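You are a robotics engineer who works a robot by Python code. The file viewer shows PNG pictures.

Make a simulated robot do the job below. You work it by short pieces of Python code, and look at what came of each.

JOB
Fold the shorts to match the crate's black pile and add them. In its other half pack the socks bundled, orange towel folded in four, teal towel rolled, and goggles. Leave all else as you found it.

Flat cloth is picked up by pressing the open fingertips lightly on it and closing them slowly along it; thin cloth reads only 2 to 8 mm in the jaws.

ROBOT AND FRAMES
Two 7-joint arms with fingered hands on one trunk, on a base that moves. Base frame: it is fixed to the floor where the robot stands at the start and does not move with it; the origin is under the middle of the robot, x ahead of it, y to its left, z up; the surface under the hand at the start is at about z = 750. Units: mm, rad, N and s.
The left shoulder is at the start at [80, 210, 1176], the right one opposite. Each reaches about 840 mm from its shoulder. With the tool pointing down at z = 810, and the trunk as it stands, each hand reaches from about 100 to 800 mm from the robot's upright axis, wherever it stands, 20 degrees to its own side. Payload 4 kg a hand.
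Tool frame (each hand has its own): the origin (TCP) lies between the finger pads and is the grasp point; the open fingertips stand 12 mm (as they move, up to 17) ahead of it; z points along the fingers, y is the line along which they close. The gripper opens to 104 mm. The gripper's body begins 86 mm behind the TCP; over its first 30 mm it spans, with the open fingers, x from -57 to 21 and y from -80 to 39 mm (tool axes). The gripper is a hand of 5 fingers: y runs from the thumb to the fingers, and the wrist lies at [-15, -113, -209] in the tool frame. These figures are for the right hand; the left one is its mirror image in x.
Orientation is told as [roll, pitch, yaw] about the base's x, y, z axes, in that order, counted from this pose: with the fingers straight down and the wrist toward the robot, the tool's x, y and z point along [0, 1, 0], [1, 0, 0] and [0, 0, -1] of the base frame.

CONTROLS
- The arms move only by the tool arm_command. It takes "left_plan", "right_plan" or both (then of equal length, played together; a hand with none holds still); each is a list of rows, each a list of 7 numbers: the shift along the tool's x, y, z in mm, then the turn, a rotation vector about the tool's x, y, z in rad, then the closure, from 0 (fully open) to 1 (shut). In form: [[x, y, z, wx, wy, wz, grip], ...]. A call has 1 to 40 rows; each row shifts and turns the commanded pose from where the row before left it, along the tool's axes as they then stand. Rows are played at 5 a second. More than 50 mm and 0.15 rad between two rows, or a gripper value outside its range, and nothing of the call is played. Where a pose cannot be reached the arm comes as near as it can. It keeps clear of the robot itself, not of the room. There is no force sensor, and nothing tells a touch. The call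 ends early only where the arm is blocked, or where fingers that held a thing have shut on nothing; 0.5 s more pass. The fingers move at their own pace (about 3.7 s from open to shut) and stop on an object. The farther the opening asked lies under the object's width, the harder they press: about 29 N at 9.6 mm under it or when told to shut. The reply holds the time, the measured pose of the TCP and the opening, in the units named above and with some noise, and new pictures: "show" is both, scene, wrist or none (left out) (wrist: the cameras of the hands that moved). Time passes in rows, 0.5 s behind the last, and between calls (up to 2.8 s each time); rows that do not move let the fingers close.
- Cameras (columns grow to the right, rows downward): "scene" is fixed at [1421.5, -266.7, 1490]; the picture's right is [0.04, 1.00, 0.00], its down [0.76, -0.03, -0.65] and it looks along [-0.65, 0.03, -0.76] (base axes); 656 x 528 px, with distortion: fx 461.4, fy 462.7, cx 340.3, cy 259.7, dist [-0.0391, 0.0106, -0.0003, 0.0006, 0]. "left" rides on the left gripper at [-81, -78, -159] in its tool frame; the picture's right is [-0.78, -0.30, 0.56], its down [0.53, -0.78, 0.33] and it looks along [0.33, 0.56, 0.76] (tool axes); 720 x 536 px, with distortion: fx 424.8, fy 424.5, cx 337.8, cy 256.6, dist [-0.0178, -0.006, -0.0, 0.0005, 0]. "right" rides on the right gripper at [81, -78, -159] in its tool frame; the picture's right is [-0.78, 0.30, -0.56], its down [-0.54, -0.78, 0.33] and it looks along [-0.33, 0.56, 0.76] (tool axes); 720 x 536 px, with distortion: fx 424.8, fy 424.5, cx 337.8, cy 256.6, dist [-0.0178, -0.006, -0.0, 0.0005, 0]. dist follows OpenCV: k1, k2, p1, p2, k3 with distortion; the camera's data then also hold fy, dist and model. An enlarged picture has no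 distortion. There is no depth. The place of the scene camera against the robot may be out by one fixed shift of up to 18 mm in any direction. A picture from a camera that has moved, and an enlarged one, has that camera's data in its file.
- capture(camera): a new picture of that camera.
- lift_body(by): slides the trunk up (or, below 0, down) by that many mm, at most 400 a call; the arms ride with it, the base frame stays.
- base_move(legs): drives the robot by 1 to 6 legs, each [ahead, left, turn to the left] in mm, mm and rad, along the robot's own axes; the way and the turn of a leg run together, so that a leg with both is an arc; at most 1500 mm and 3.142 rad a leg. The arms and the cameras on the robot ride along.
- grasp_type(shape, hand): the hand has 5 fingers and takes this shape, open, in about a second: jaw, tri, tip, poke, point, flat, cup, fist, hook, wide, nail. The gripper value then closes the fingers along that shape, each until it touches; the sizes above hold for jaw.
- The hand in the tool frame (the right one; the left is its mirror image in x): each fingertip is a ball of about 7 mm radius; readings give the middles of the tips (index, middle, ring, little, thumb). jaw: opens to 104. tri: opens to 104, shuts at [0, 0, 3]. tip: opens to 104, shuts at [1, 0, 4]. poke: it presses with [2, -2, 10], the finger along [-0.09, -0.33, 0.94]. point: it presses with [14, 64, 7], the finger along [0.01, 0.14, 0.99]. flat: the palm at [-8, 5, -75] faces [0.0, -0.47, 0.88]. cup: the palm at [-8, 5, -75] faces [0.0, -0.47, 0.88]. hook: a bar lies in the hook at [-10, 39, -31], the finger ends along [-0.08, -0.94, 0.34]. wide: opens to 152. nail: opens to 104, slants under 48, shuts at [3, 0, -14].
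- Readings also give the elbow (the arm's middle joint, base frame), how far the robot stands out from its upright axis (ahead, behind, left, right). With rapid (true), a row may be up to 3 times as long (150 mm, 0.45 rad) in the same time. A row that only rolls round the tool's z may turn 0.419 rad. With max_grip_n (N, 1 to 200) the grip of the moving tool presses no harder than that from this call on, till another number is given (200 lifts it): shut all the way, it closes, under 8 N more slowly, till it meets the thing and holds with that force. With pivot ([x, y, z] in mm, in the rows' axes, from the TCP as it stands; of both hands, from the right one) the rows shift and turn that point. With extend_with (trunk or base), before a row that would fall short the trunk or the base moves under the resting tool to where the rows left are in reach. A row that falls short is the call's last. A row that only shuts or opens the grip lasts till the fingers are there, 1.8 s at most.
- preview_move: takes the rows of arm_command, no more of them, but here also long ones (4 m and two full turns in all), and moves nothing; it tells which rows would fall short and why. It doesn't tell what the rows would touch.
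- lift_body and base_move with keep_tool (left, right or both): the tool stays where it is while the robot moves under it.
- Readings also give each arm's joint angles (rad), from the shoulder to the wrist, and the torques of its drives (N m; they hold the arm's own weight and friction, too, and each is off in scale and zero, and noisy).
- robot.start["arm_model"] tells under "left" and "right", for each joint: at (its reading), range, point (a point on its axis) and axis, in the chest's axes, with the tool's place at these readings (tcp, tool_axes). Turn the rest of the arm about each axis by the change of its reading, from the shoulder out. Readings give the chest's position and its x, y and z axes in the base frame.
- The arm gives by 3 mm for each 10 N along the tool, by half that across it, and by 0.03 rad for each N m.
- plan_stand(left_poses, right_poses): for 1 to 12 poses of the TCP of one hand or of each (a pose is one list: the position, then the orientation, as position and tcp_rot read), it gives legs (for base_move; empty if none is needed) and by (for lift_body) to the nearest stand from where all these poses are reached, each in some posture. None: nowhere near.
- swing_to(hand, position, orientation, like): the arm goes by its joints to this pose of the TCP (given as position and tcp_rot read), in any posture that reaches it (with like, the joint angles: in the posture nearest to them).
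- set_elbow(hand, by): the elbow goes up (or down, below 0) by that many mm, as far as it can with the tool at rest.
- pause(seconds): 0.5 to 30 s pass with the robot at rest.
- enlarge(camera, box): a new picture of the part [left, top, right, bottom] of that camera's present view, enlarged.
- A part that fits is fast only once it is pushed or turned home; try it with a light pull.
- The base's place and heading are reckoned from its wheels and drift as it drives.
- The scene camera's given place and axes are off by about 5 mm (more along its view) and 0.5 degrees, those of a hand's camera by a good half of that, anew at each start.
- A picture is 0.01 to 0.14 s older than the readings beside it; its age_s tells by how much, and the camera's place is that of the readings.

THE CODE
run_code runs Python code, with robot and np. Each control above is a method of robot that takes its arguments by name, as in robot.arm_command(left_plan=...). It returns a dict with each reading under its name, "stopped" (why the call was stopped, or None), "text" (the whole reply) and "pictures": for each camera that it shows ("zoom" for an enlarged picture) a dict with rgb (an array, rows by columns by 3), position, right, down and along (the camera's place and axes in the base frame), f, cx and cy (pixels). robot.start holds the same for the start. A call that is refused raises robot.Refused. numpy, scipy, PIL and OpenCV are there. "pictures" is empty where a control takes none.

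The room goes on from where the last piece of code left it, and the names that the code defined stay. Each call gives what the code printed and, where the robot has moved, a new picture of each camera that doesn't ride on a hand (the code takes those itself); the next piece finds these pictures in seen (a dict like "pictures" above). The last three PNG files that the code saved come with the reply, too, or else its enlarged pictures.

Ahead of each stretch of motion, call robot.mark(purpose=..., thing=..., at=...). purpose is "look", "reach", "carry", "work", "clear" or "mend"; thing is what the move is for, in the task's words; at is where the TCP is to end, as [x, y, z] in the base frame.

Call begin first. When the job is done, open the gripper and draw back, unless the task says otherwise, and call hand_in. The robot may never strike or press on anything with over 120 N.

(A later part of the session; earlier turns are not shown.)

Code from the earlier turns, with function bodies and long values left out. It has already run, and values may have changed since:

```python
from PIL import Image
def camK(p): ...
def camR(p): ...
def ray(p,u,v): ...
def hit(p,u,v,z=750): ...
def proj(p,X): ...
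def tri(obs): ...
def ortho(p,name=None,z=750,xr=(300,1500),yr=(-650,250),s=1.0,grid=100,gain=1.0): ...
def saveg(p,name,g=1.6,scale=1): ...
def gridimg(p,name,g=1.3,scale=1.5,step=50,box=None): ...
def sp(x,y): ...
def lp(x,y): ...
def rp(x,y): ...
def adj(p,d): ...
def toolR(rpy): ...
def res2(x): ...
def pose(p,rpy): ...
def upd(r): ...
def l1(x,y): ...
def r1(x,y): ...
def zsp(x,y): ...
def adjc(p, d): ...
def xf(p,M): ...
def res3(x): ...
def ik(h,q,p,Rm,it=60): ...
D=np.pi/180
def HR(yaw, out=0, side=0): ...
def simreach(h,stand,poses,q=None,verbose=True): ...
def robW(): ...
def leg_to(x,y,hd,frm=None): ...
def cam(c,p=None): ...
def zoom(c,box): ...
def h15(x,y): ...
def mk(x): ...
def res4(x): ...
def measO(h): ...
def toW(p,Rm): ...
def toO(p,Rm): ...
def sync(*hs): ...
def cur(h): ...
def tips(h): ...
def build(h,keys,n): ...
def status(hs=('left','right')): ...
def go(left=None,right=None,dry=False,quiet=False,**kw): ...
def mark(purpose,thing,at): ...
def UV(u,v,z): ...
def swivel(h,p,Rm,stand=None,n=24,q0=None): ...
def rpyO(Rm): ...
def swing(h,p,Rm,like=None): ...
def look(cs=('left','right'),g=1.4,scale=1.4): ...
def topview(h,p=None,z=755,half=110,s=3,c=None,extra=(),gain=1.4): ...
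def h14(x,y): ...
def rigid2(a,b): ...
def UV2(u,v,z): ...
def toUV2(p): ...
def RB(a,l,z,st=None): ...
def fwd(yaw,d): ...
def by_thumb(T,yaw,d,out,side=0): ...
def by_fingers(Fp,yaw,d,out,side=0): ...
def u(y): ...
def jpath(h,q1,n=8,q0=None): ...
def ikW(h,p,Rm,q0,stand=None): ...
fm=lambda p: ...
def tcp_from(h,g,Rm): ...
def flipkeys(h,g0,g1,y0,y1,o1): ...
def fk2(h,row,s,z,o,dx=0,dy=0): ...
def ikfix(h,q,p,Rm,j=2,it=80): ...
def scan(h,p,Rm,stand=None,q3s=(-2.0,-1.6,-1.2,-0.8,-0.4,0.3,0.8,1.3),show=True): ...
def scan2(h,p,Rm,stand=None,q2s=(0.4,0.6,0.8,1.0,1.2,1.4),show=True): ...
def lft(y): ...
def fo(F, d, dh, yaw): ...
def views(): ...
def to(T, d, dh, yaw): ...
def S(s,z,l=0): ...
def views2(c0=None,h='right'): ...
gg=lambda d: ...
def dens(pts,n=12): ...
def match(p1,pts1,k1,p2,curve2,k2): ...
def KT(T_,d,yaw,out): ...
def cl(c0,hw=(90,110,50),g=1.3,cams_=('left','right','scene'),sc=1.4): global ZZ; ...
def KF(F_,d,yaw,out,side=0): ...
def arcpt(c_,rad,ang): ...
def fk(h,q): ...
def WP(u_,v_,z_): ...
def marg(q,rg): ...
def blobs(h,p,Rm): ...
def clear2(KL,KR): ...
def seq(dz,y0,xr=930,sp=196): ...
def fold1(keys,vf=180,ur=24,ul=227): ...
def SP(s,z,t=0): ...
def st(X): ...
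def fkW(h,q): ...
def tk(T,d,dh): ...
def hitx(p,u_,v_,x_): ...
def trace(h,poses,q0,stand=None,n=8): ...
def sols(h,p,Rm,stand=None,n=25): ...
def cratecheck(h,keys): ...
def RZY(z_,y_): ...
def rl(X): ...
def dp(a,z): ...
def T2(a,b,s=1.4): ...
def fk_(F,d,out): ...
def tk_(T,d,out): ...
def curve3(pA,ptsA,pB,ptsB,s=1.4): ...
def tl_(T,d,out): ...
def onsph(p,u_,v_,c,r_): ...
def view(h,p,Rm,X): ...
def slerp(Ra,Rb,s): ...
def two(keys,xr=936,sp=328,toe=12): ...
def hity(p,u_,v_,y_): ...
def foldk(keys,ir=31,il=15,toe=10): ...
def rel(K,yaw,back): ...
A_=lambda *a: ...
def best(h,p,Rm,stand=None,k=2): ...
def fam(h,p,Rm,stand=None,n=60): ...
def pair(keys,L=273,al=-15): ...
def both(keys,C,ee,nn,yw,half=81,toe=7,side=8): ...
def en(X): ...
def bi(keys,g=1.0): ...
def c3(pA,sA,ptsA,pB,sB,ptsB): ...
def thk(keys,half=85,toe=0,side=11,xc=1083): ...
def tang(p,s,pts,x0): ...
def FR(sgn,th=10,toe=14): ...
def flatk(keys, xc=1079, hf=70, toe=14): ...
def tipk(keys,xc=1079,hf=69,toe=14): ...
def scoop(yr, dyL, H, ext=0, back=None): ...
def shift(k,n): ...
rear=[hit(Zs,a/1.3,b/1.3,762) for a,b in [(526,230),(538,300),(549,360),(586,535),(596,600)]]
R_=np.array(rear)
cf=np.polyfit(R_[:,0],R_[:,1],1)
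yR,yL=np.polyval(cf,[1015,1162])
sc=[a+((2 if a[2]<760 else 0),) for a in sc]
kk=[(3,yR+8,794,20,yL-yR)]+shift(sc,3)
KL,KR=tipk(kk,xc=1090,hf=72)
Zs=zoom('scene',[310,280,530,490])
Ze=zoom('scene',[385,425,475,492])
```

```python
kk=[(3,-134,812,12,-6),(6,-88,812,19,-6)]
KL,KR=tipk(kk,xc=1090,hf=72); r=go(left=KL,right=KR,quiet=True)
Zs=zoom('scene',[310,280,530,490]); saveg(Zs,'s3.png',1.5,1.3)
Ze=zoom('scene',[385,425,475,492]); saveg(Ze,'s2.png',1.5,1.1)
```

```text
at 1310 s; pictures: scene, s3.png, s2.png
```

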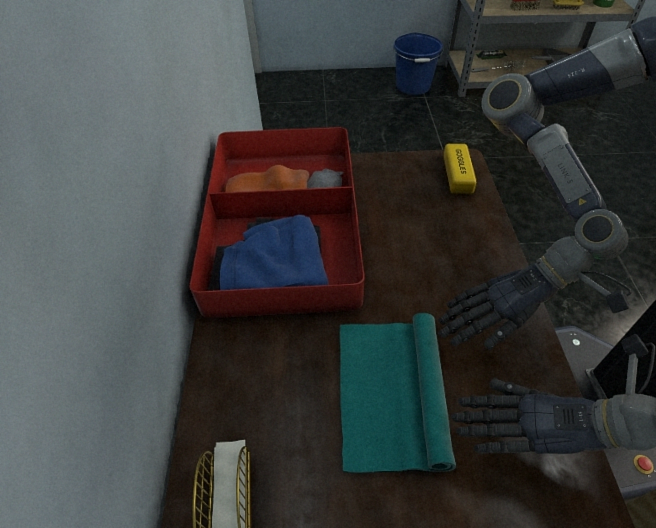

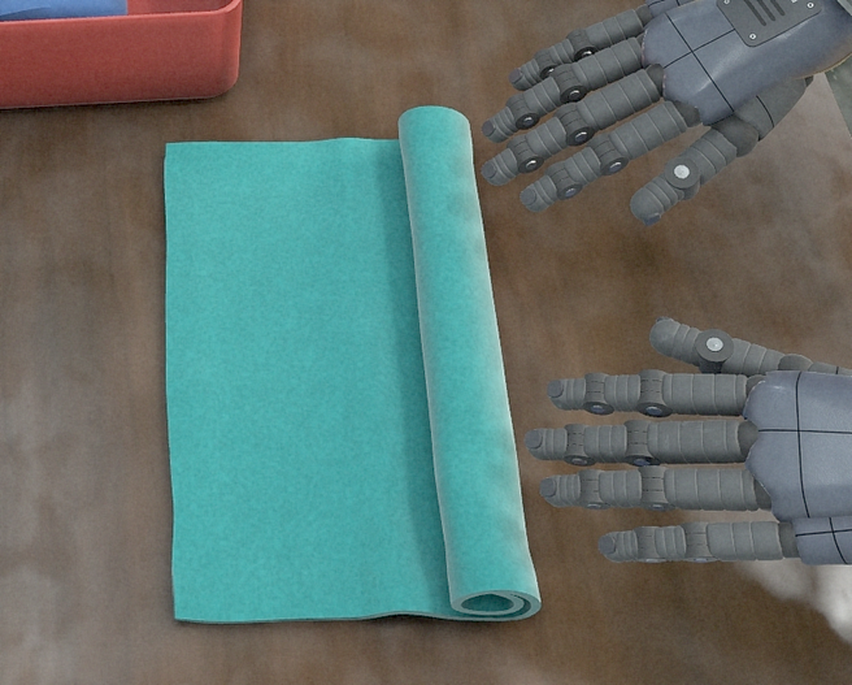

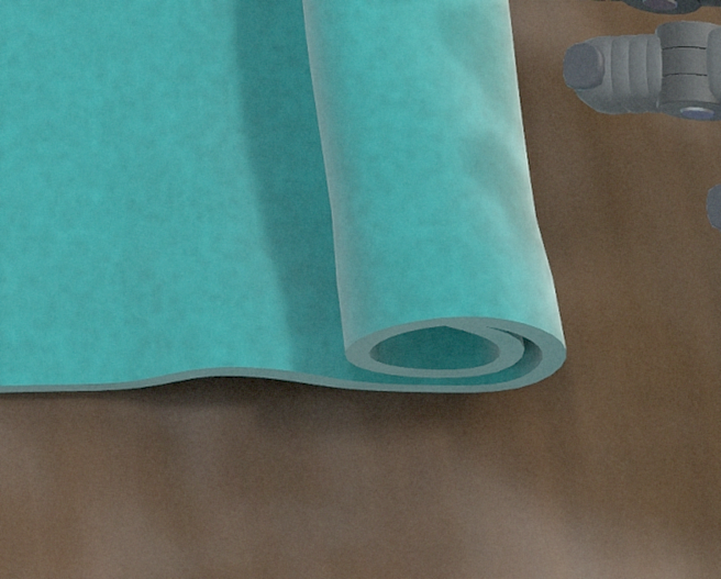

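```python
rear=[hit(Zs,a/1.3,b/1.3,767) for a,b in [(472,150),(486,250),(503,360),(519,480),(541,600)]]; print('rear',[a.round() for a in rear])
print('front',[hit(Zs,a/1.3,b/1.3,769).round() for a,b in [(399,125),(411,250),(427,380),(439,490),(451,600)]])
R_=np.array(rear); cf=np.polyfit(R_[:,0],R_[:,1],1); yR,yL=np.polyval(cf,[1015,1162]); print(yR,yL)
def scoop2(yR,yL,H,press=5):
    sc=scoop(yR,yL-yR,H); sc=[a+((2 if a[2]<760 else 0),) for a in sc]
    kk=[(2,yR+13,750+H+14,20,yL-yR,0)]+shift(sc,2); a=kk[-1]; kk[-1]=(a[0]+1,a[1]-3,a[2]-press,8,a[4],1)
    return kk
KL,KR=tipk(scoop2(yR,yL,40),xc=1090,hf=72); mark('work','teal towel',KR[-1][1].tolist()); r=go(left=KL,right=KR)
Zs=zoom('scene',[290,280,510,490]); saveg(Zs,'s3.png',1.5,1.3)
Ze=zoom('scene',[345,425,435,492]); saveg(Ze,'s2.png',1.5,1.1)
```

```text
rear [array([979., -84., 767.]), array([1041.,  -88.,  767.]), array([1103.,  -91.,  767.]), array([1163.,  -94.,  767.]), array([1218.,  -95.,  767.])]
front [array([ 962., -123.,  769.]), array([1040., -128.,  769.]), array([1112., -131.,  769.]), array([1167., -134.,  769.]), array([1217., -136.,  769.])]
-86.35540312480998 -93.3893918376495
left at [1171.6  -96.   731.9] off [-0.2  0.6 -0.7] rot off [ 0.   0.1 -0.1] open 0.0 elbow [1368.  322.  995.] q [ 1.18  0.83 -1.99  1.43  0.1  -0.23  0.85] tq [0.96, 6.53, 4.55, 5.28, -0.43, 0.85, -0.08]
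   tips [[-12.0, 95.9, -24.0], [10.9, 106.5, -18.7], [33.0, 97.1, -24.1], [55.6, 75.6, -37.0], [-41.1, 57.1, -47.2]] low z [781.  778.9 779.9 783.8 790.3]
right at [1009.1  -88.3  732.5] off [0.9 1.3 0.9] rot off [ 0.4 -0.1  0.3] open 0.0 elbow [ 670.   77. 1013.] q [ 0.3   0.9  -2.01  1.39 -0.22 -1.08  1.87] tq [0.4, 9.0, 5.33, 4.64, -0.79, -0.5, 0.01]
   tips [[11.5, 95.8, -24.1], [-9.9, 106.2, -19.5], [-32.8, 97.1, -23.9], [-54.5, 76.1, -36.5], [41.3, 56.1, -46.5]] low z [781.1 779.5 779.7 783.6 789.8]
t 1315.8 chest z 1192.0
at 1316 s; pictures: scene, s3.png, s2.png
```

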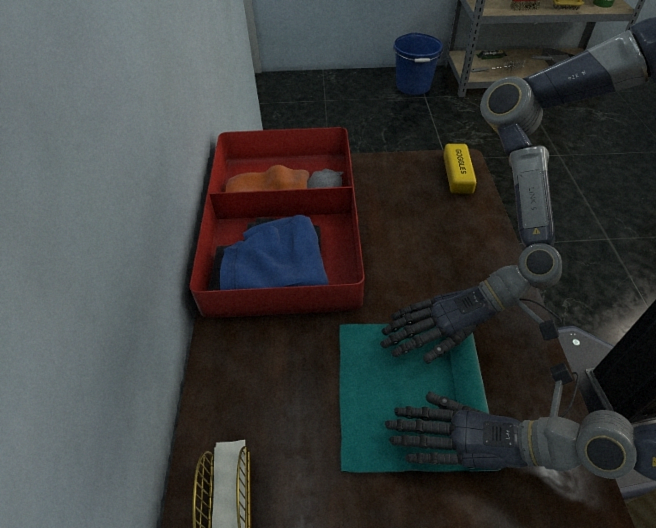

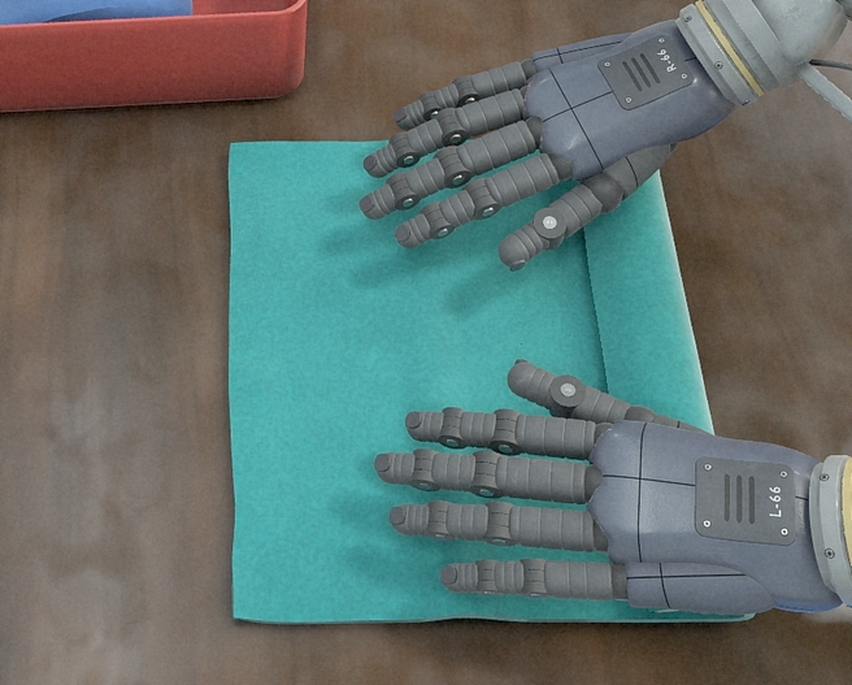

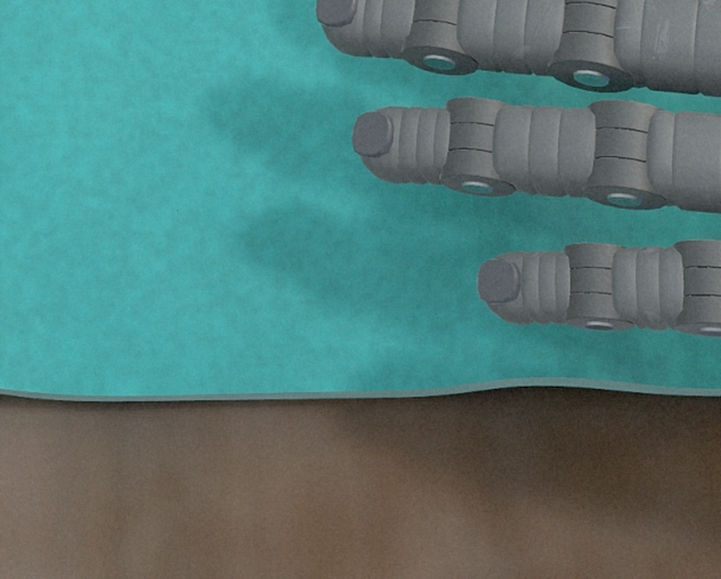

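```python
print('rear',[hit(Zs,a/1.3,b/1.3,762).round() for a,b in [(662,185),(680,280),(697,360),(712,425),(755,612)]])
print('front',[hit(Zs,a/1.3,b/1.3,757).round() for a,b in [(587,245),(596,320),(607,390),(660,610)]])
kk=[(3,-175,812,12,-3),(11,-14,806,24,-3)]
KL,KR=tipk(kk+[(15,-6,758,24,-3)],xc=1090,hf=72); go(left=KL,right=KR,dry=True); print(min(clear2(KL,KR)))
```

```text
rear [array([1002.,  -18.,  762.]), array([1059.,  -22.,  762.]), array([1103.,  -24.,  762.]), array([1137.,  -25.,  762.]), array([1224.,  -28.,  762.])]
front [array([1034.,  -66.,  757.]), array([1077.,  -70.,  757.]), array([1115.,  -72.,  757.]), array([1220.,  -69.,  757.])]
left max step 28.8 rot 0.026
right max step 29.1 rot 0.026
every row is in reach
left fingertips at the last pose, as now bent (base frame): [[1166.0, 20.0, 764.0], [1185.0, 5.0, 758.0], [1210.0, 10.0, 760.0], [1237.0, 28.0, 769.0], [1148.0, 65.0, 786.0]]
right fingertips at the last pose, as now bent (base frame): [[1062.0, 21.0, 765.0], [1043.0, 5.0, 759.0], [1019.0, 8.0, 761.0], [991.0, 24.0, 769.0], [1077.0, 68.0, 788.0]]
left model: max err 0.1 lowest elbow [1380.  313. 1009.] last elbow [1409.  424. 1056.] q [ 1.62  1.05 -2.46  1.9   0.14 -0.42  0.87]
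right model: max err 0.2 lowest elbow [673. 104. 983.] last elbow [673. 104. 983.] q [ 0.32  0.76 -2.14  1.75 -0.1  -1.41  1.89]
(16, 164)
at 1316 s; pictures: scene
```

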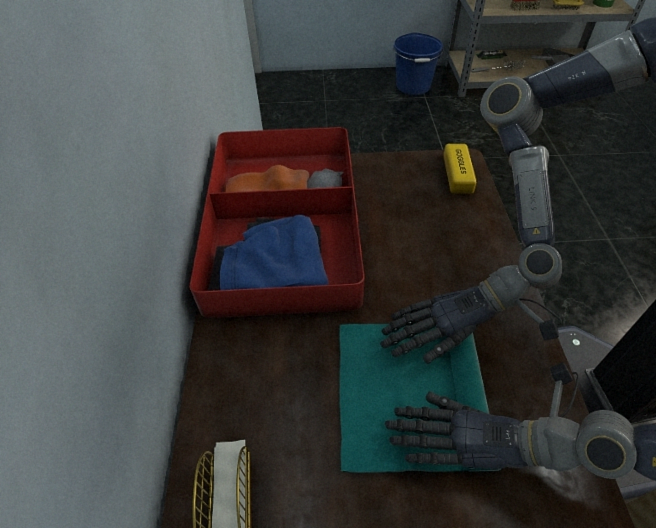

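```python
KL,KR=tipk([(3,-175,812,12,-3),(11,-4,806,24,-5)],xc=1090,hf=72); mark('mend','teal towel',KR[-1][1].tolist()); r=go(left=KL,right=KR,quiet=True)
Zs=zoom('scene',[320,280,540,490]); saveg(Zs,'s3.png',1.5,1.3)
Ze=zoom('scene',[430,425,520,492]); saveg(Ze,'s2.png',1.5,1.1)
pr=cam('right'); saveg(pr,'s1.png',1.3,1.0)
```

```text
at 1319 s; pictures: scene, s3.png, s2.png, s1.png
```

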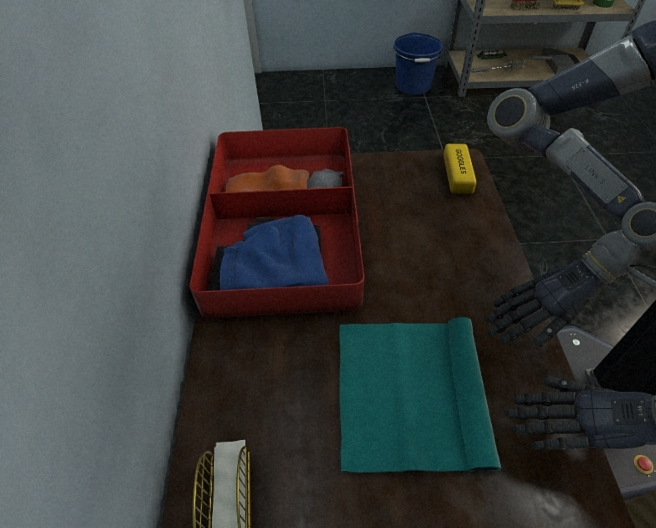

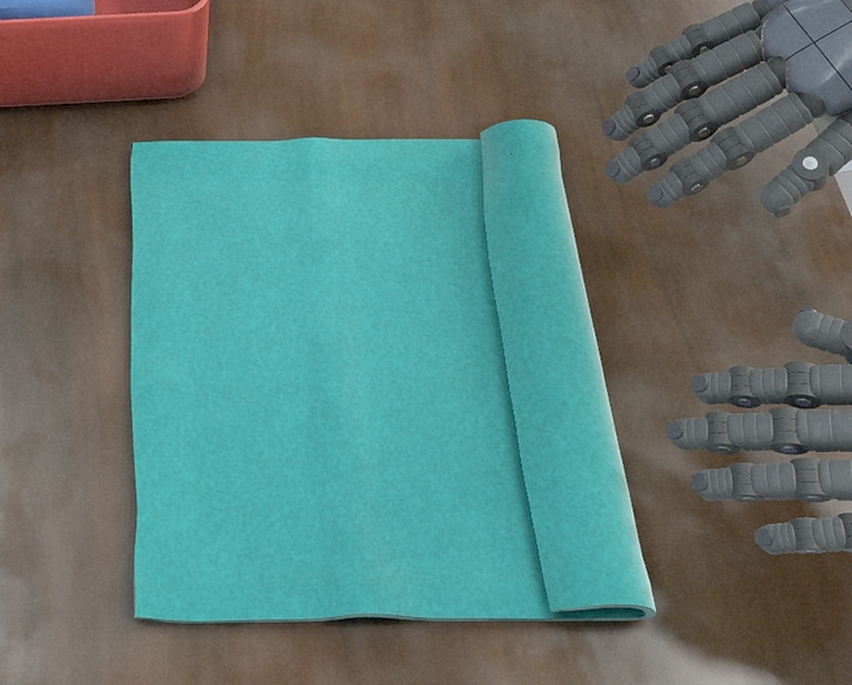

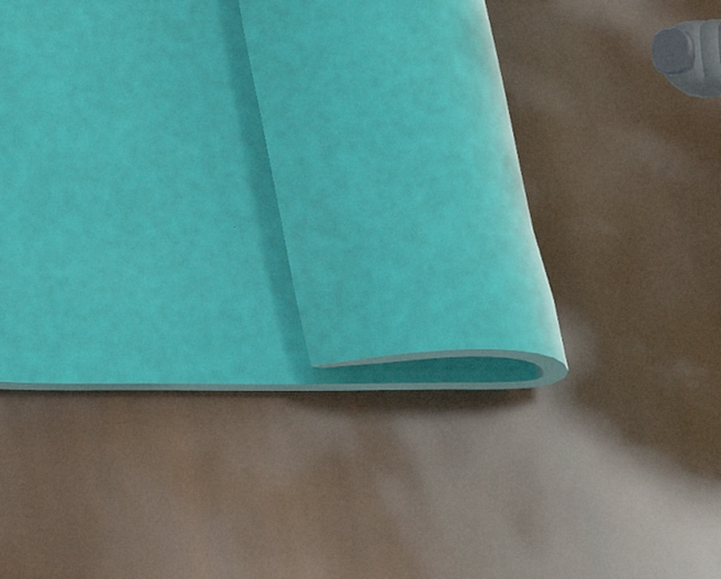

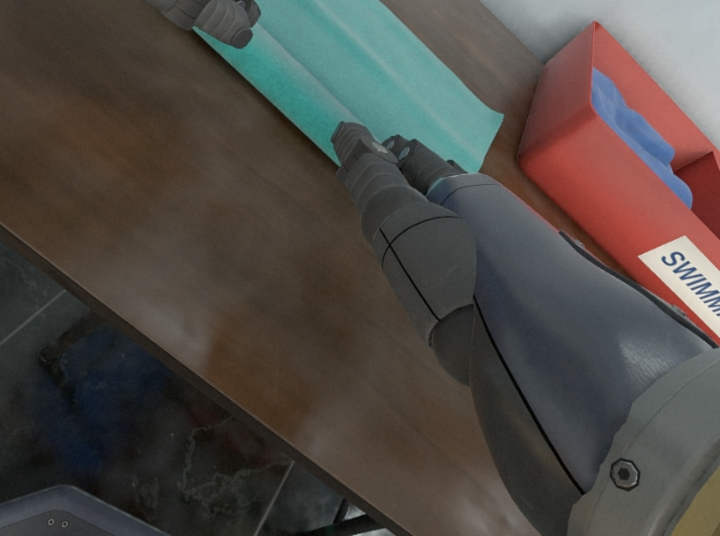

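```python
rear=[hit(Zs,a/1.3,b/1.3,760) for a,b in [(557,150),(577,250),(602,380),(628,500),(655,608)]]; print('rear',[a.round() for a in rear])
R_=np.array(rear); cf=np.polyfit(R_[:,0],R_[:,1],1); yR,yL=np.polyval(cf,[1015,1162]); dy=yL-yR; print(yR,yL)
kk=[(4,yR+12,765,24,dy),(6,yR+9,757.5,24,dy),(9,yR-2,757.2,24,dy),(12,yR-6,767,23,dy),(15,yR-12,777,22,dy),(18,yR-26,788,20,dy)]
KL,KR=tipk(kk,xc=1090,hf=72); mark('work','teal towel',KR[-1][1].tolist()); r=go(left=KL,right=KR)
Zs=zoom('scene',[320,280,540,490]); saveg(Zs,'s3.png',1.5,1.3)
Ze=zoom('scene',[420,425,510,492]); saveg(Ze,'s2.png',1.5,1.1)
```

```text
rear [array([978., -16., 760.]), array([1041.,  -20.,  760.]), array([1113.,  -24.,  760.]), array([1173.,  -27.,  760.]), array([1222.,  -27.,  760.])]
-18.51687569749517 -25.55281089263733
left at [1171.2   51.3  753.8] off [-0.6  0.4 -0.4] rot off [ 0.1 -0.   0. ] open 0.0 elbow [1411.  400. 1056.] q [ 1.53  1.05 -2.34  1.89  0.16 -0.44  0.9 ] tq [0.82, 5.59, 3.98, 5.12, -0.43, 0.72, -0.01]
   tips [[-12.0, 95.9, -24.0], [10.9, 106.5, -18.7], [33.0, 97.1, -24.1], [55.6, 75.6, -37.0], [-41.1, 57.1, -47.2]] low z [785.5 779.9 782.  789.7 805.1]
right at [1008.7   59.6  755.3] off [0.5 1.7 1.1] rot off [ 0.1 -0.4  0.1] open 0.0 elbow [ 667.   89. 1000.] q [ 0.32  0.84 -2.1   1.77 -0.09 -1.4   1.87] tq [0.01, 7.23, 4.47, 6.07, -0.69, -0.35, 0.06]
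   tips [[11.5, 95.8, -24.1], [-9.9, 106.2, -19.5], [-32.8, 97.1, -23.9], [-54.5, 76.1, -36.5], [41.3, 56.1, -46.5]] low z [787.2 782.3 783.2 790.5 806.1]
t 1322.6 chest z 1192.6
at 1323 s; pictures: scene, s3.png, s2.png
```

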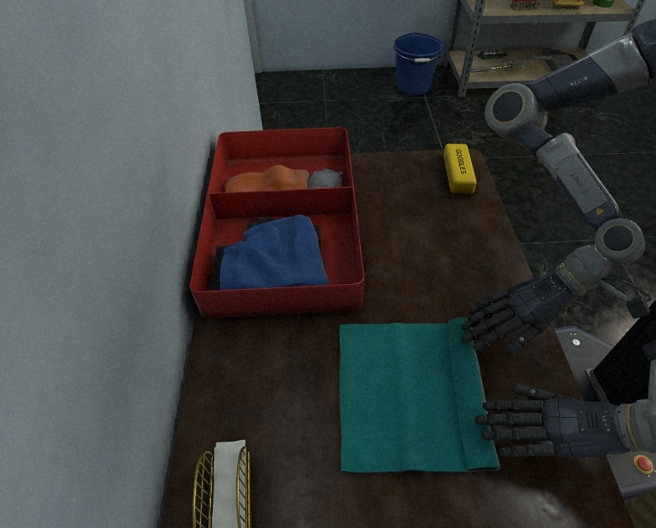

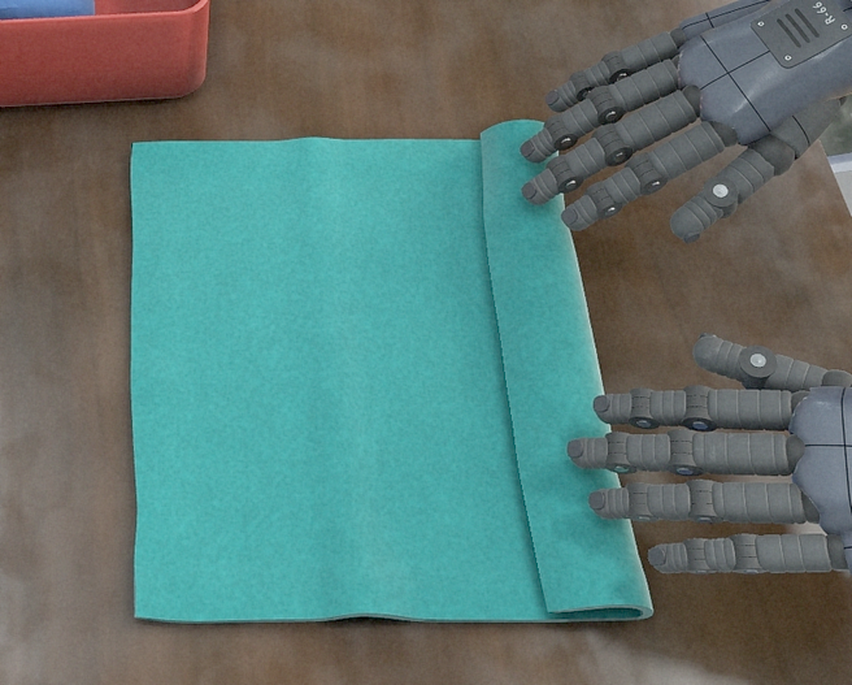

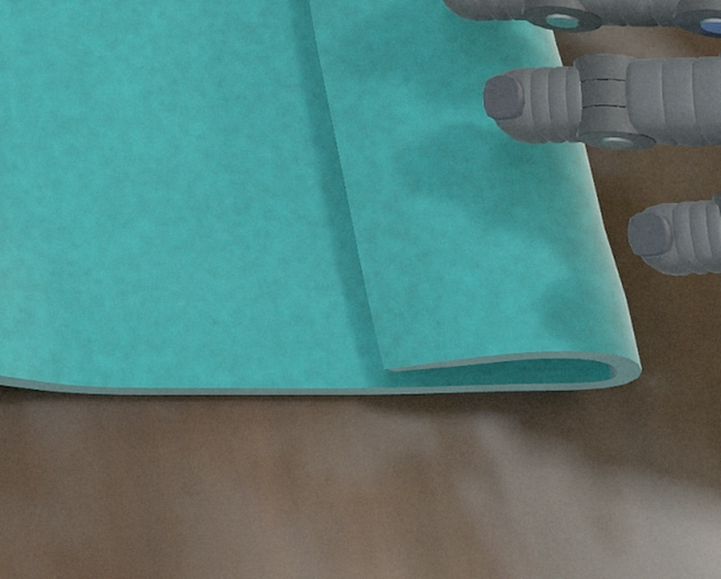

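```python
import time
status()
```

```text
left at [1171.2   51.3  753.8] off [-0.6  0.4 -0.4] rot off [ 0.1 -0.   0. ] open 0.0 elbow [1411.  400. 1056.] q [ 1.53  1.05 -2.34  1.89  0.16 -0.44  0.9 ] tq [0.82, 5.59, 3.98, 5.12, -0.43, 0.72, -0.01]
   tips [[-12.0, 95.9, -24.0], [10.9, 106.5, -18.7], [33.0, 97.1, -24.1], [55.6, 75.6, -37.0], [-41.1, 57.1, -47.2]] low z [785.5 779.9 782.  789.7 805.1]
right at [1008.7   59.6  755.3] off [0.5 1.7 1.1] rot off [ 0.1 -0.4  0.1] open 0.0 elbow [ 667.   89. 1000.] q [ 0.32  0.84 -2.1   1.77 -0.09 -1.4   1.87] tq [0.01, 7.23, 4.47, 6.07, -0.69, -0.35, 0.06]
   tips [[11.5, 95.8, -24.1], [-9.9, 106.2, -19.5], [-32.8, 97.1, -23.9], [-54.5, 76.1, -36.5], [41.3, 56.1, -46.5]] low z [787.2 782.3 783.2 790.5 806.1]
t 1322.6 chest z 1192.6
at 1323 s; pictures: none, as the robot has not moved
```

```python
S=cam('scene'); saveg(S,'s.png',1.3,1.5)
L=cam('left'); Rr=cam('right')
im=np.hstack([np.asarray(L['rgb']),np.asarray(Rr['rgb'])]); Image.fromarray((255*(im/255.)**(1/1.4)).astype(np.uint8)).save('lr.png')
Zs=zoom('scene',[300,330,520,506]); saveg(Zs,'z.png',1.4,1.3)
print(Zs['rgb'].shape)
```

```text
(527, 656, 3)
at 1323 s; pictures: s.png, lr.png, z.png
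```

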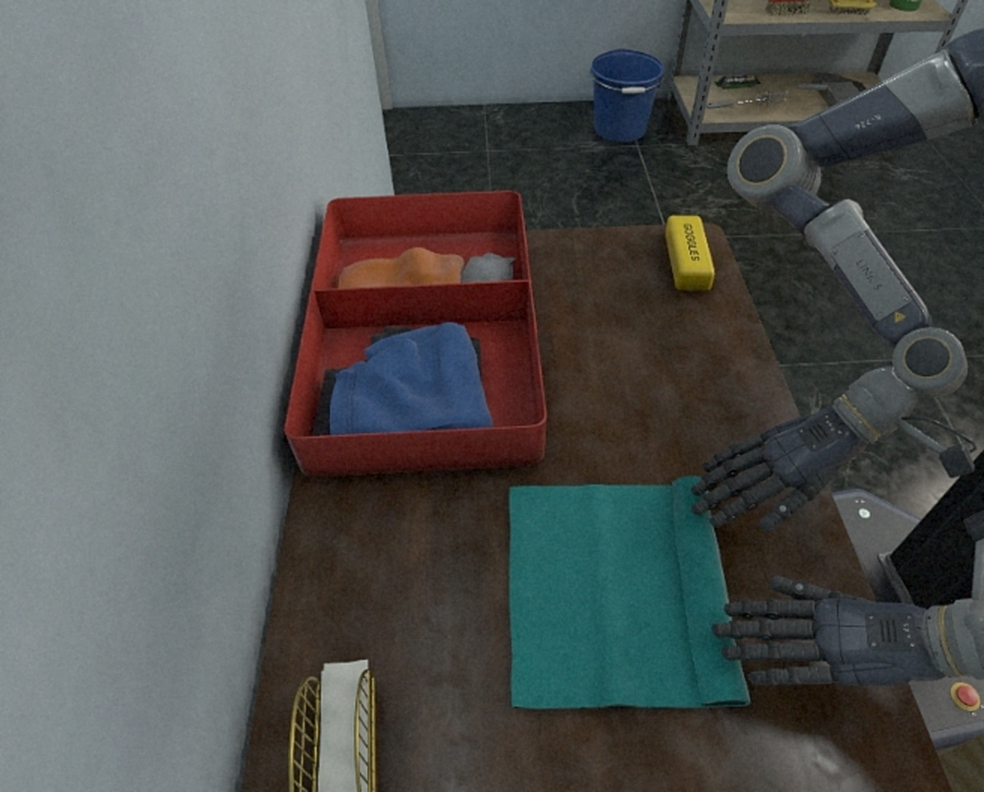

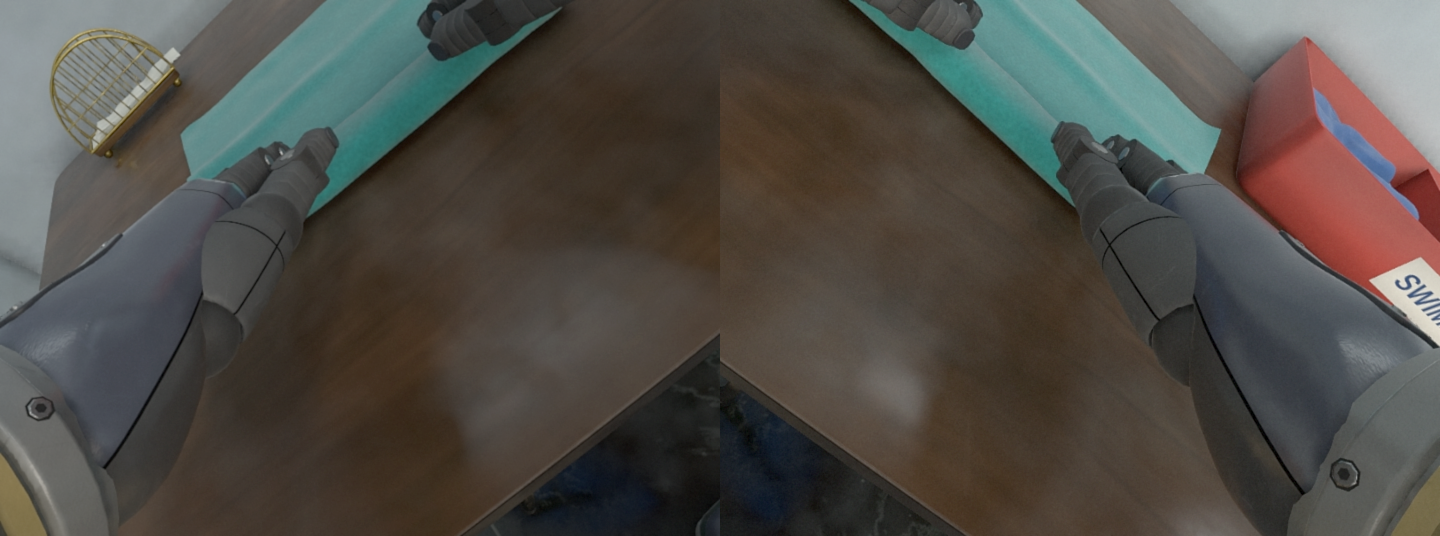

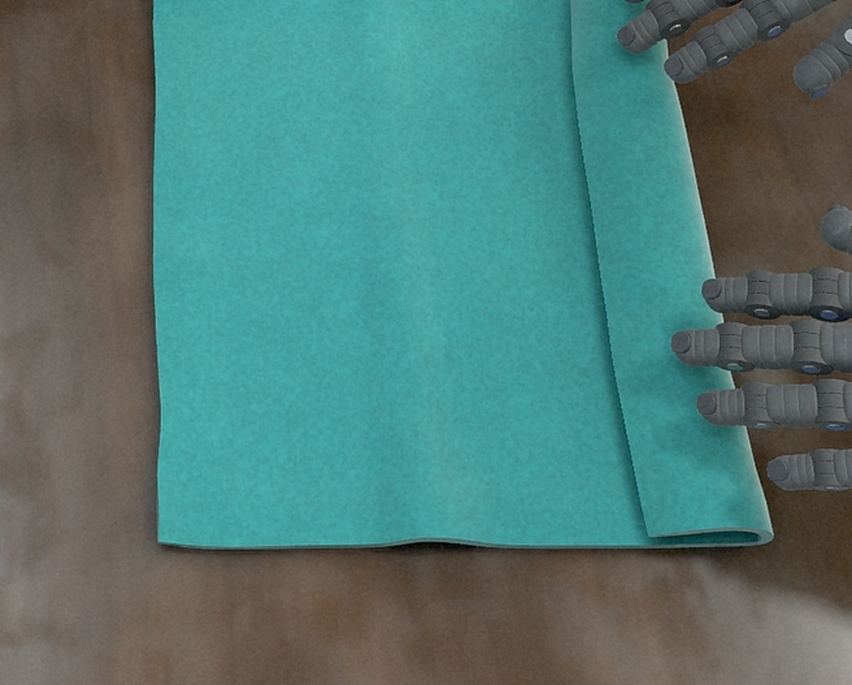

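```python
import scipy.linalg as sla, os, shutil
print(os.cpu_count(), shutil.which('gcc'), shutil.which('cc'))
class Sim2:
    # planar cloth; coordinates (s,z): s = -y (forward), z above table; weight per mm = 1
    def __init__(s,X,c=14.3,mut=0.6,muc=1.0,muf=1.0,t=4.0,dt=0.025):
        s.x=np.array(X,float); s.N=len(X); s.v=np.zeros_like(s.x); s.l0=np.linalg.norm(np.diff(s.x,axis=0),axis=1).mean()
        s.B=c**3; s.mut,s.muc,s.muf,s.t,s.dt=mut,muc,muf,t,dt
        s.w=np.full(s.N,s.l0); s.w[[0,-1]]/=2; s.m=s.w/9810.; s.ks=4000.; s.kc=600.; s.eps=0.004
        I,J=np.meshgrid(np.arange(s.N),np.arange(s.N-1),indexing='ij'); s.mask=(I<J-1)|(I>J+2)
        s.F=np.zeros((0,5)); s.Ff=np.zeros(2)
    def copy(s):
        import copy; return copy.deepcopy(s)
    def contacts(s,x,F):
        # returns idx(n,3), wts(n,3), normal(n,2), pen(n), mu(n), finger id(n), finger param(n)
        out=[]
        i=np.nonzero(x[:,1]<s.t/2)[0]; n=len(i)
        out.append((np.c_[i,i,i],np.tile([1.,0,0],(n,1)),np.tile([0,1.],(n,1)),s.t/2-x[i,1],np.full(n,s.mut),np.full(n,-1),np.zeros(n)))
        a=x[:-1]; e=x[1:]-a; ee=(e*e).sum(1)
        dx=x[:,None,0]-a[None,:,0]; dz=x[:,None,1]-a[None,:,1]
        tt=np.clip((dx*e[:,0]+dz*e[:,1])/ee,0,1); rx=dx-tt*e[:,0]; rz=dz-tt*e[:,1]; d2=rx*rx+rz*rz
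        i,j=np.nonzero((d2<s.t**2)&s.mask); n=len(i); d=np.sqrt(d2[i,j])+1e-12; q=tt[i,j]
        out.append((np.c_[i,j,j+1],np.c_[np.ones(n),q-1,-q],np.c_[rx[i,j],rz[i,j]]/d[:,None],s.t-d,np.full(n,s.muc),np.full(n,-1),np.zeros(n)))
        for k,f in enumerate(F):
            P,Q,r=f[:2],f[2:4],f[4]+s.t/2
            q=np.clip(((P-a)*e).sum(1)/ee,0,1); rr=a+q[:,None]*e-P; d=np.sqrt((rr*rr).sum(1))+1e-12; j=np.nonzero(d<r)[0]; n=len(j)
            out.append((np.c_[j,j+1,j],np.c_[1-q[j],q[j],np.zeros(n)],rr[j]/d[j,None],r-d[j],np.full(n,s.muf),np.full(n,k),np.zeros(n)))
            E=Q-P; q=np.clip((x-P)@E/(E@E),0,1); rr=x-P-q[:,None]*E; d=np.sqrt((rr*rr).sum(1))+1e-12; j=np.nonzero(d<r)[0]; n=len(j)
            out.append((np.c_[j,j,j],np.tile([1.,0,0],(n,1)),rr[j]/d[j,None],r-d[j],np.full(n,s.muf),np.full(n,k),q[j]))
        return [np.concatenate([o[k] for o in out]) for k in range(7)]
    def Jm(s,idx,w,dirs):
        n=len(idx); J=np.zeros((n,s.N,2)); r=np.arange(n)
        for k in range(3): J[r,idx[:,k]]+=w[:,k,None]*dirs
        return J.reshape(n,-1)
    def ev(s,x,xt,F,fr,hess):
        dt=s.dt; dx=x-xt; E=0.5*(s.m[:,None]*dx*dx).sum()/dt**2+(s.w*x[:,1]).sum()
        e=x[1:]-x[:-1]; l=np.sqrt((e*e).sum(1)); tn=e/l[:,None]; E+=0.5*s.ks*((l-s.l0)**2).sum()
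        th=np.arctan2(tn[:-1,0]*tn[1:,1]-tn[:-1,1]*tn[1:,0],(tn[:-1]*tn[1:]).sum(1)); kb=s.B/s.l0; E+=0.5*kb*(th*th).sum()
        C=s.contacts(x,F); E+=0.5*s.kc*(C[3]**2).sum()
        Jt,u0,ml=fr; uu=Jt@x.ravel()-u0; sq=np.sqrt(uu*uu+s.eps**2); E+=(ml*sq).sum()
        if not hess: return E
        N=s.N; g=(s.m[:,None]*dx/dt**2); g[:,1]+=s.w; g=g.ravel()
        r=np.arange(N-1); Js=s.Jm(np.c_[r,r+1,r],np.tile([-1.,1,0],(N-1,1)),tn); g=g+s.ks*Js.T@(l-s.l0)
        pn=np.c_[-tn[:,1],tn[:,0]]/l[:,None]; Ja=s.Jm(np.c_[r,r+1,r],np.tile([-1.,1,0],(N-1,1)),pn); Jb=Ja[1:]-Ja[:-1]; g+=kb*Jb.T@th
        Jc=s.Jm(C[0],C[1],C[2]); g-=s.kc*Jc.T@C[3]; g+=Jt.T@(ml*uu/sq)
        A=np.vstack([Js*s.ks**.5,Jb*kb**.5,Jc*s.kc**.5,Jt*np.sqrt(ml/sq)[:,None],Ja*np.sqrt(np.maximum(0,s.ks*(l-s.l0))*l)[:,None]])
        H=A.T@A; H[np.diag_indices(2*N)]+=np.repeat(s.m,2)/dt**2
        return E,g,H,C
    def fric(s,C,x0,F0,F):
        T=np.c_[-C[2][:,1],C[2][:,0]]; Jt=s.Jm(C[0],C[1],T); u0=Jt@x0.ravel(); k=C[5]>=0
        if k.any():
            dF=(F-F0)[C[5][k]]; q=C[6][k,None]; u0[k]+=((dF[:,:2]*(1-q)+dF[:,2:4]*q)*T[k]).sum(1)
        return Jt,u0,C[4]*s.kc*C[3]
    def step(s,F):
        F=np.array(F,float).reshape(-1,5); F0=s.F if len(s.F)==len(F) else F
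        x0=s.x; xt=x0+s.dt*s.v*0.9; C=s.contacts(x0,F0); mv=np.abs(xt-x0).max(); x=x0+(xt-x0)*min(1,0.8/(mv+1e-9))
        for outer in range(2):
            fr=s.fric(C,x0,F0,F)
            for it in range(14):
                E,g,H,C2=s.ev(x,xt,F,fr,True); p=-sla.cho_solve(sla.cho_factor(H,check_finite=False),g,check_finite=False).reshape(-1,2)
                mx=np.abs(p).max(); al=min(1,1.0/(mx+1e-12))
                for ls in range(7):
                    if s.ev(x+al*p,xt,F,fr,False)<=E: break
                    al*=0.4
                x=x+al*p
                if mx<0.004: break
            C=s.contacts(x,F)
        s.v=(x-x0)/s.dt; s.x=x; s.F=F; k=C[5]>=0; s.Ff=(s.kc*C[3][k,None]*C[2][k]).sum(0)
    def turns(s):
        e=np.diff(s.x,axis=0); a=np.unwrap(np.arctan2(e[:,1],e[:,0])); return abs(a[-1]-a[0])/2/np.pi
def draw2(states,name='sim.png',sc=2.2,cols=4,W=210,x0=-10,Hh=80):
    from PIL import ImageDraw
    rows=(len(states)+cols-1)//cols; I=Image.new('RGB',(int(W*sc)*cols,int(Hh*sc)*rows),'white'); 
    for k,(x,F,txt) in enumerate(states):
        T=Image.new('RGB',(int(W*sc),int(Hh*sc)),'white'); d=ImageDraw.Draw(T); P=lambda p:((p[0]-x0)*sc,(Hh-4-p[1])*sc)
        for gx in range(0,400,20): d.line([P((gx,0)),P((gx,-3))],fill='black')
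        d.line([P((-100,0)),P((500,0))],fill='brown')
        for f in F:
            d.line([P(f[:2]),P(f[2:4])],fill='gray',width=int(2*f[4]*sc)); c_=P(f[:2]); r_=f[4]*sc; d.ellipse([c_[0]-r_,c_[1]-r_,c_[0]+r_,c_[1]+r_],fill='gray')
        d.line([P(p) for p in x],fill='teal',width=int(3*sc),joint='curve'); d.text((3,3),txt,fill='black'); d.rectangle([0,0,T.width-1,T.height-1],outline='black')
        I.paste(T,((k%cols)*T.width,(k//cols)*T.height))
    I.save(name)
def hemX(flap=48,rear=20,L=290,N=42,r=6.5):
    ss=np.linspace(0,L,N); a=flap-r-2; X=[]
    for q in ss:
        if q<a: X.append((rear+2+r+a-q,2+2*r))
        elif q<a+np.pi*r: ph=(q-a)/r; X.append((rear+2+r-r*np.sin(ph),2+r+r*np.cos(ph)))
        else: X.append((rear+2+r+q-a-np.pi*r,2))
    return np.array(X)
t0=time.time(); sts=[]
for c_ in (11,13,15,17):
    sm=Sim2(hemX(),c=c_)
    for i in range(30): sm.step([])
    sts.append((sm.x,[],'c=%g top %.1f rear %.1f edge %.1f'%(c_,sm.x[:,1].max()+2,sm.x[:,0].min()-2,sm.x[0,0])))
print(time.time()-t0); draw2(sts,cols=2,sc=3.5)
```

```text
2 None None
Traceback (most recent call last):
  File "code556", line 92, in <module>
    for i in range(30): sm.step([])
                        ~~~~~~~^^^^
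  File "code556", line 57, in step
    fr=s.fric(C,x0,F0,F)
  File "code556", line 49, in fric
    T=np.c_[-C[2][:,1],C[2][:,0]]; Jt=s.Jm(C[0],C[1],T); u0=Jt@x0.ravel(); k=C[5]>=0
                                      ~~~~^^^^^^^^^^^^^
  File "code556", line 33, in Jm
    return J.reshape(n,-1)
           ~~~~~~~~~^^^^^^
ValueError: cannot reshape array of size 0 into shape (0,newaxis)
at 1323 s; pictures: none, as the robot has not moved
```

```python
def _Jm(s,idx,w,dirs):
    n=len(idx); J=np.zeros((n,s.N,2)); r=np.arange(n)
    for k in range(3): J[r,idx[:,k]]+=w[:,k,None]*dirs
    return J.reshape(n,2*s.N)
Sim2.Jm=_Jm
t0=time.time(); sts=[]
for c_ in (11,13,15,17):
    sm=Sim2(hemX(),c=c_)
    for i in range(30): sm.step([])
    sts.append((sm.x,[],'c=%g top %.1f rear %.1f edge %.1f'%(c_,sm.x[:,1].max()+2,sm.x[:,0].min()-2,sm.x[0,0])))
print(time.time()-t0); draw2(sts,cols=2,sc=3.5)
Zs=zoom('scene',[420,440,510,492]); saveg(Zs,'z.png',1.4,1.5)
```

```text
0.28646111488342285
at 1323 s; pictures: sim.png, z.png
```

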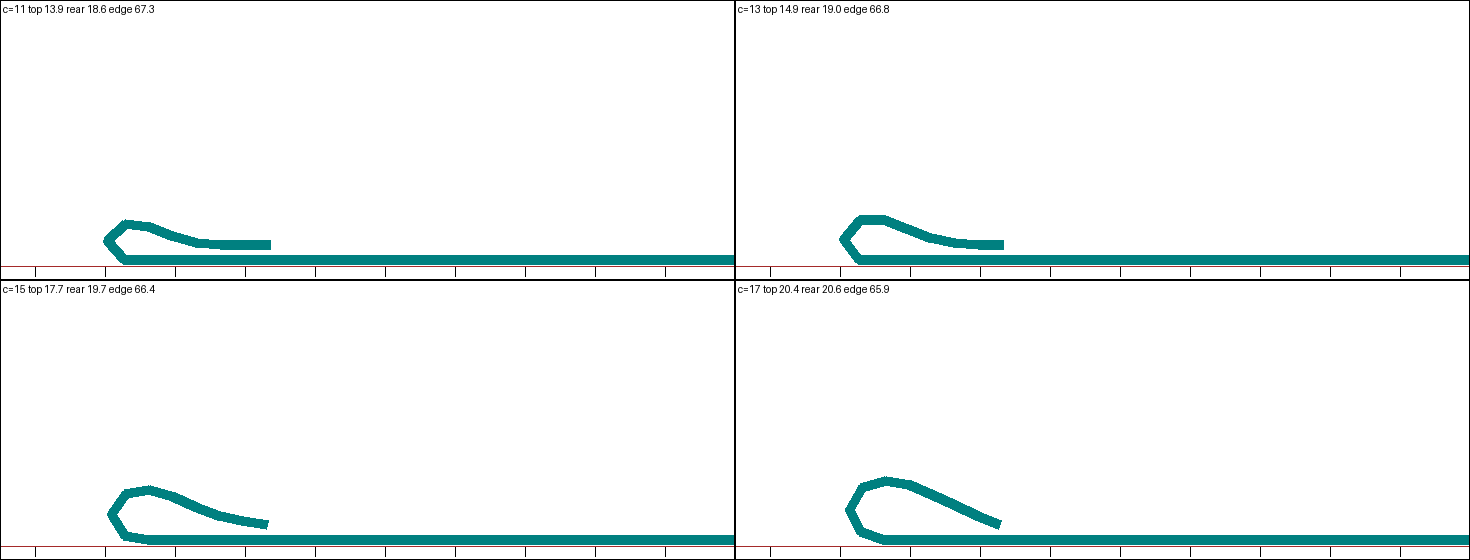

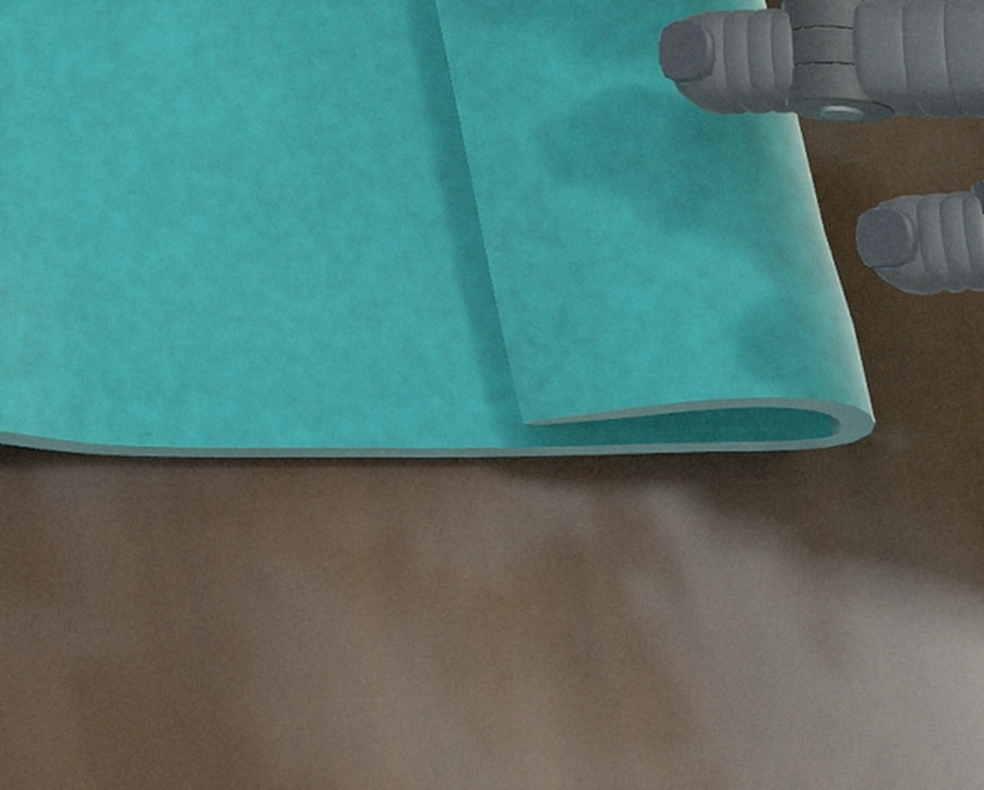

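```python
def fing(s_,z_,th,r=7.3): return [s_,z_,s_-90*np.cos(th*D),z_+90*np.sin(th*D),r]
def play2(sm,keys,start,snap=None,tag='',sub=8):
    # keys (row, s, z(centre above table), slope); linear interpolation
    K=np.array([(0,)+tuple(start)]+[tuple(k) for k in keys],float); out=[]; n=int(K[-1,0])
    for i in range(1,n*sub+1):
        q=[np.interp(i/sub,K[:,0],K[:,j]) for j in (1,2,3)]; sm.step([fing(*q)])
        if snap is not None and i%sub==0 and (i//sub) in snap: out.append((sm.x.copy(),sm.F.copy(),'%s r%d T%.2f far %.0f F %.0f,%.0f'%(tag,i//sub,sm.turns(),sm.x[-1,0],*sm.Ff)))
    return out
def settle(sm,n=30,F=()):
    for i in range(n): sm.step(F)
    return sm
def dims(sm):
    x=sm.x; up=x[x[:,1]>4.5]; return (x[:,0].min()-2, up[:,0].max()+2-(x[:,0].min()-2) if len(up) else 0, x[:,1].max()+2, sm.turns(), x[-1,0])
def sc2(rear,H):
    return [(k[0],-k[1],k[2]-750,k[3]) for k in scoop(-rear,0,H)]
t0=time.time(); sts=[]
for c_,mut,muc,muf in ((16,.5,.8,1.0),(16,.6,1.0,1.5),(18,.5,.8,1.0),(18,.4,.6,1.0)):
    sm=settle(Sim2(hemX(N=50),c=c_,mut=mut,muc=muc,muf=muf)); r_=dims(sm)[0]; print(np.round(dims(sm),1))
    sts+=play2(sm,sc2(r_,36),(r_-12,25,20),snap=(11,14,17,20,25),tag='c%g'%c_)
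    print('  ',np.round(dims(sm),1),time.time()-t0)
draw2(sts,cols=5,sc=2,W=150)
```

```text
[ 20.6  47.4  19.1   0.5 258.4]
   [ 35.1  53.9  18.6   0.5 266. ] 0.8084261417388916
[ 20.7  47.4  19.1   0.5 258.4]
   [-25.5   0.    4.    0.  265.8] 1.9821057319641113
[ 20.8  45.5  21.3   0.6 258.4]
   [ 36.4  59.7  20.7   0.5 260.6] 2.8986587524414062
[ 20.2  45.2  21.3   0.6 258.3]
   [-13.6   0.    4.    0.  277.7] 4.114821434020996
at 1323 s; pictures: sim.png
```

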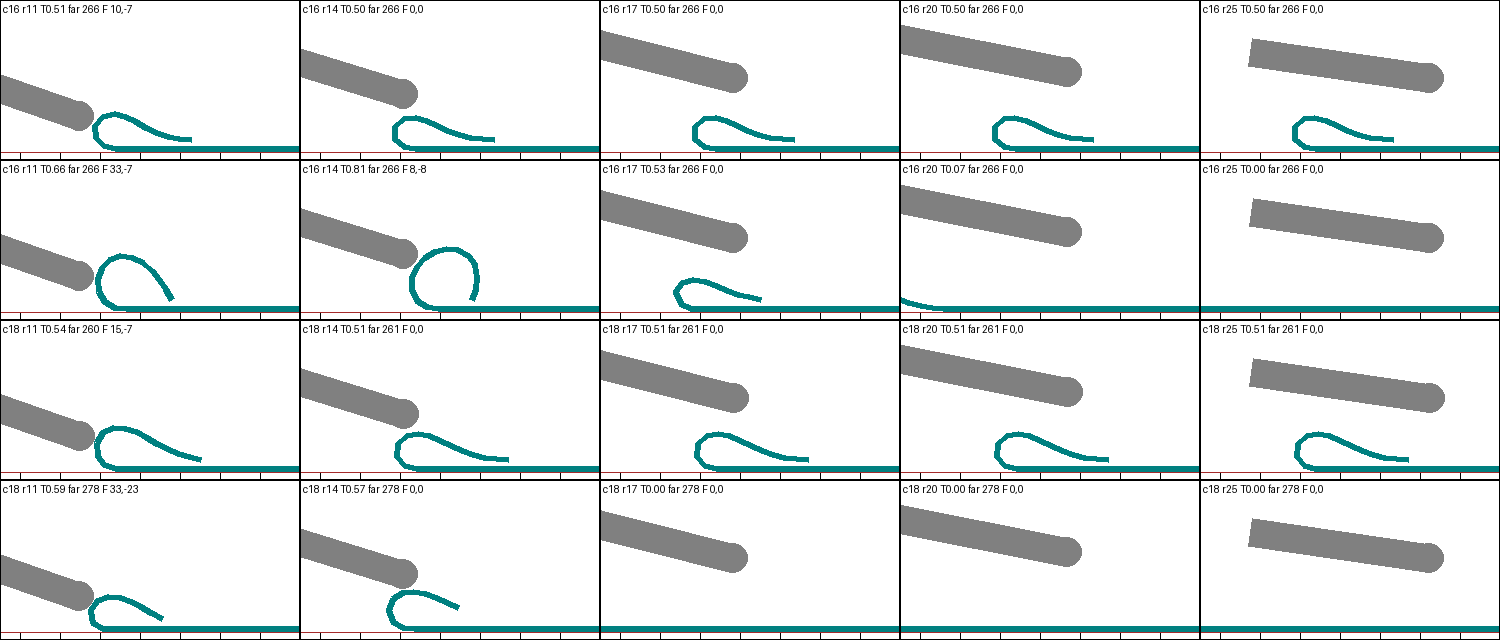

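```python
def spiralX(turns=1.0,R=14,rear=20,L=290,N=50):
    # outer centre-line radius R at the bottom, shrinking 4 mm a turn inward
    ph=np.linspace(0,turns*2*np.pi,600); r=R-4.05*ph/2/np.pi; c0=A_(rear+2+R,2+R,0)[:2]
    P=c0+np.c_[-r*np.sin(ph),-r*np.cos(ph)]; P=P[::-1]; ln=np.r_[0,np.cumsum(np.linalg.norm(np.diff(P,axis=0),axis=1))]
    P=np.vstack([P,P[-1]+[L-ln[-1],0]]); ln=np.r_[ln,L]; q=np.linspace(0,L,N)
    return np.c_[np.interp(q,ln,P[:,0]),np.interp(q,ln,P[:,1])]
def calm(sm,n=40):
    for i in range(n): sm.v*=0; sm.step([])
    return settle(sm,30)
t0=time.time(); sts=[]
for c_ in (12,14,16,18):
    for tr,R_ in ((1.0,16),(1.15,16),(1.5,17),(2.0,19),(2.5,21)):
        sm=calm(Sim2(spiralX(tr,R_),c=c_,mut=.5,muc=.9,muf=1.2)); sts.append((sm.x,[],'c%g %.2f: '%(c_,tr)+str(np.round(dims(sm),1))))
print(time.time()-t0)
draw2(sts,cols=5,sc=2,W=150)
```

```text
7.121407747268677
at 1323 s; pictures: sim.png
```

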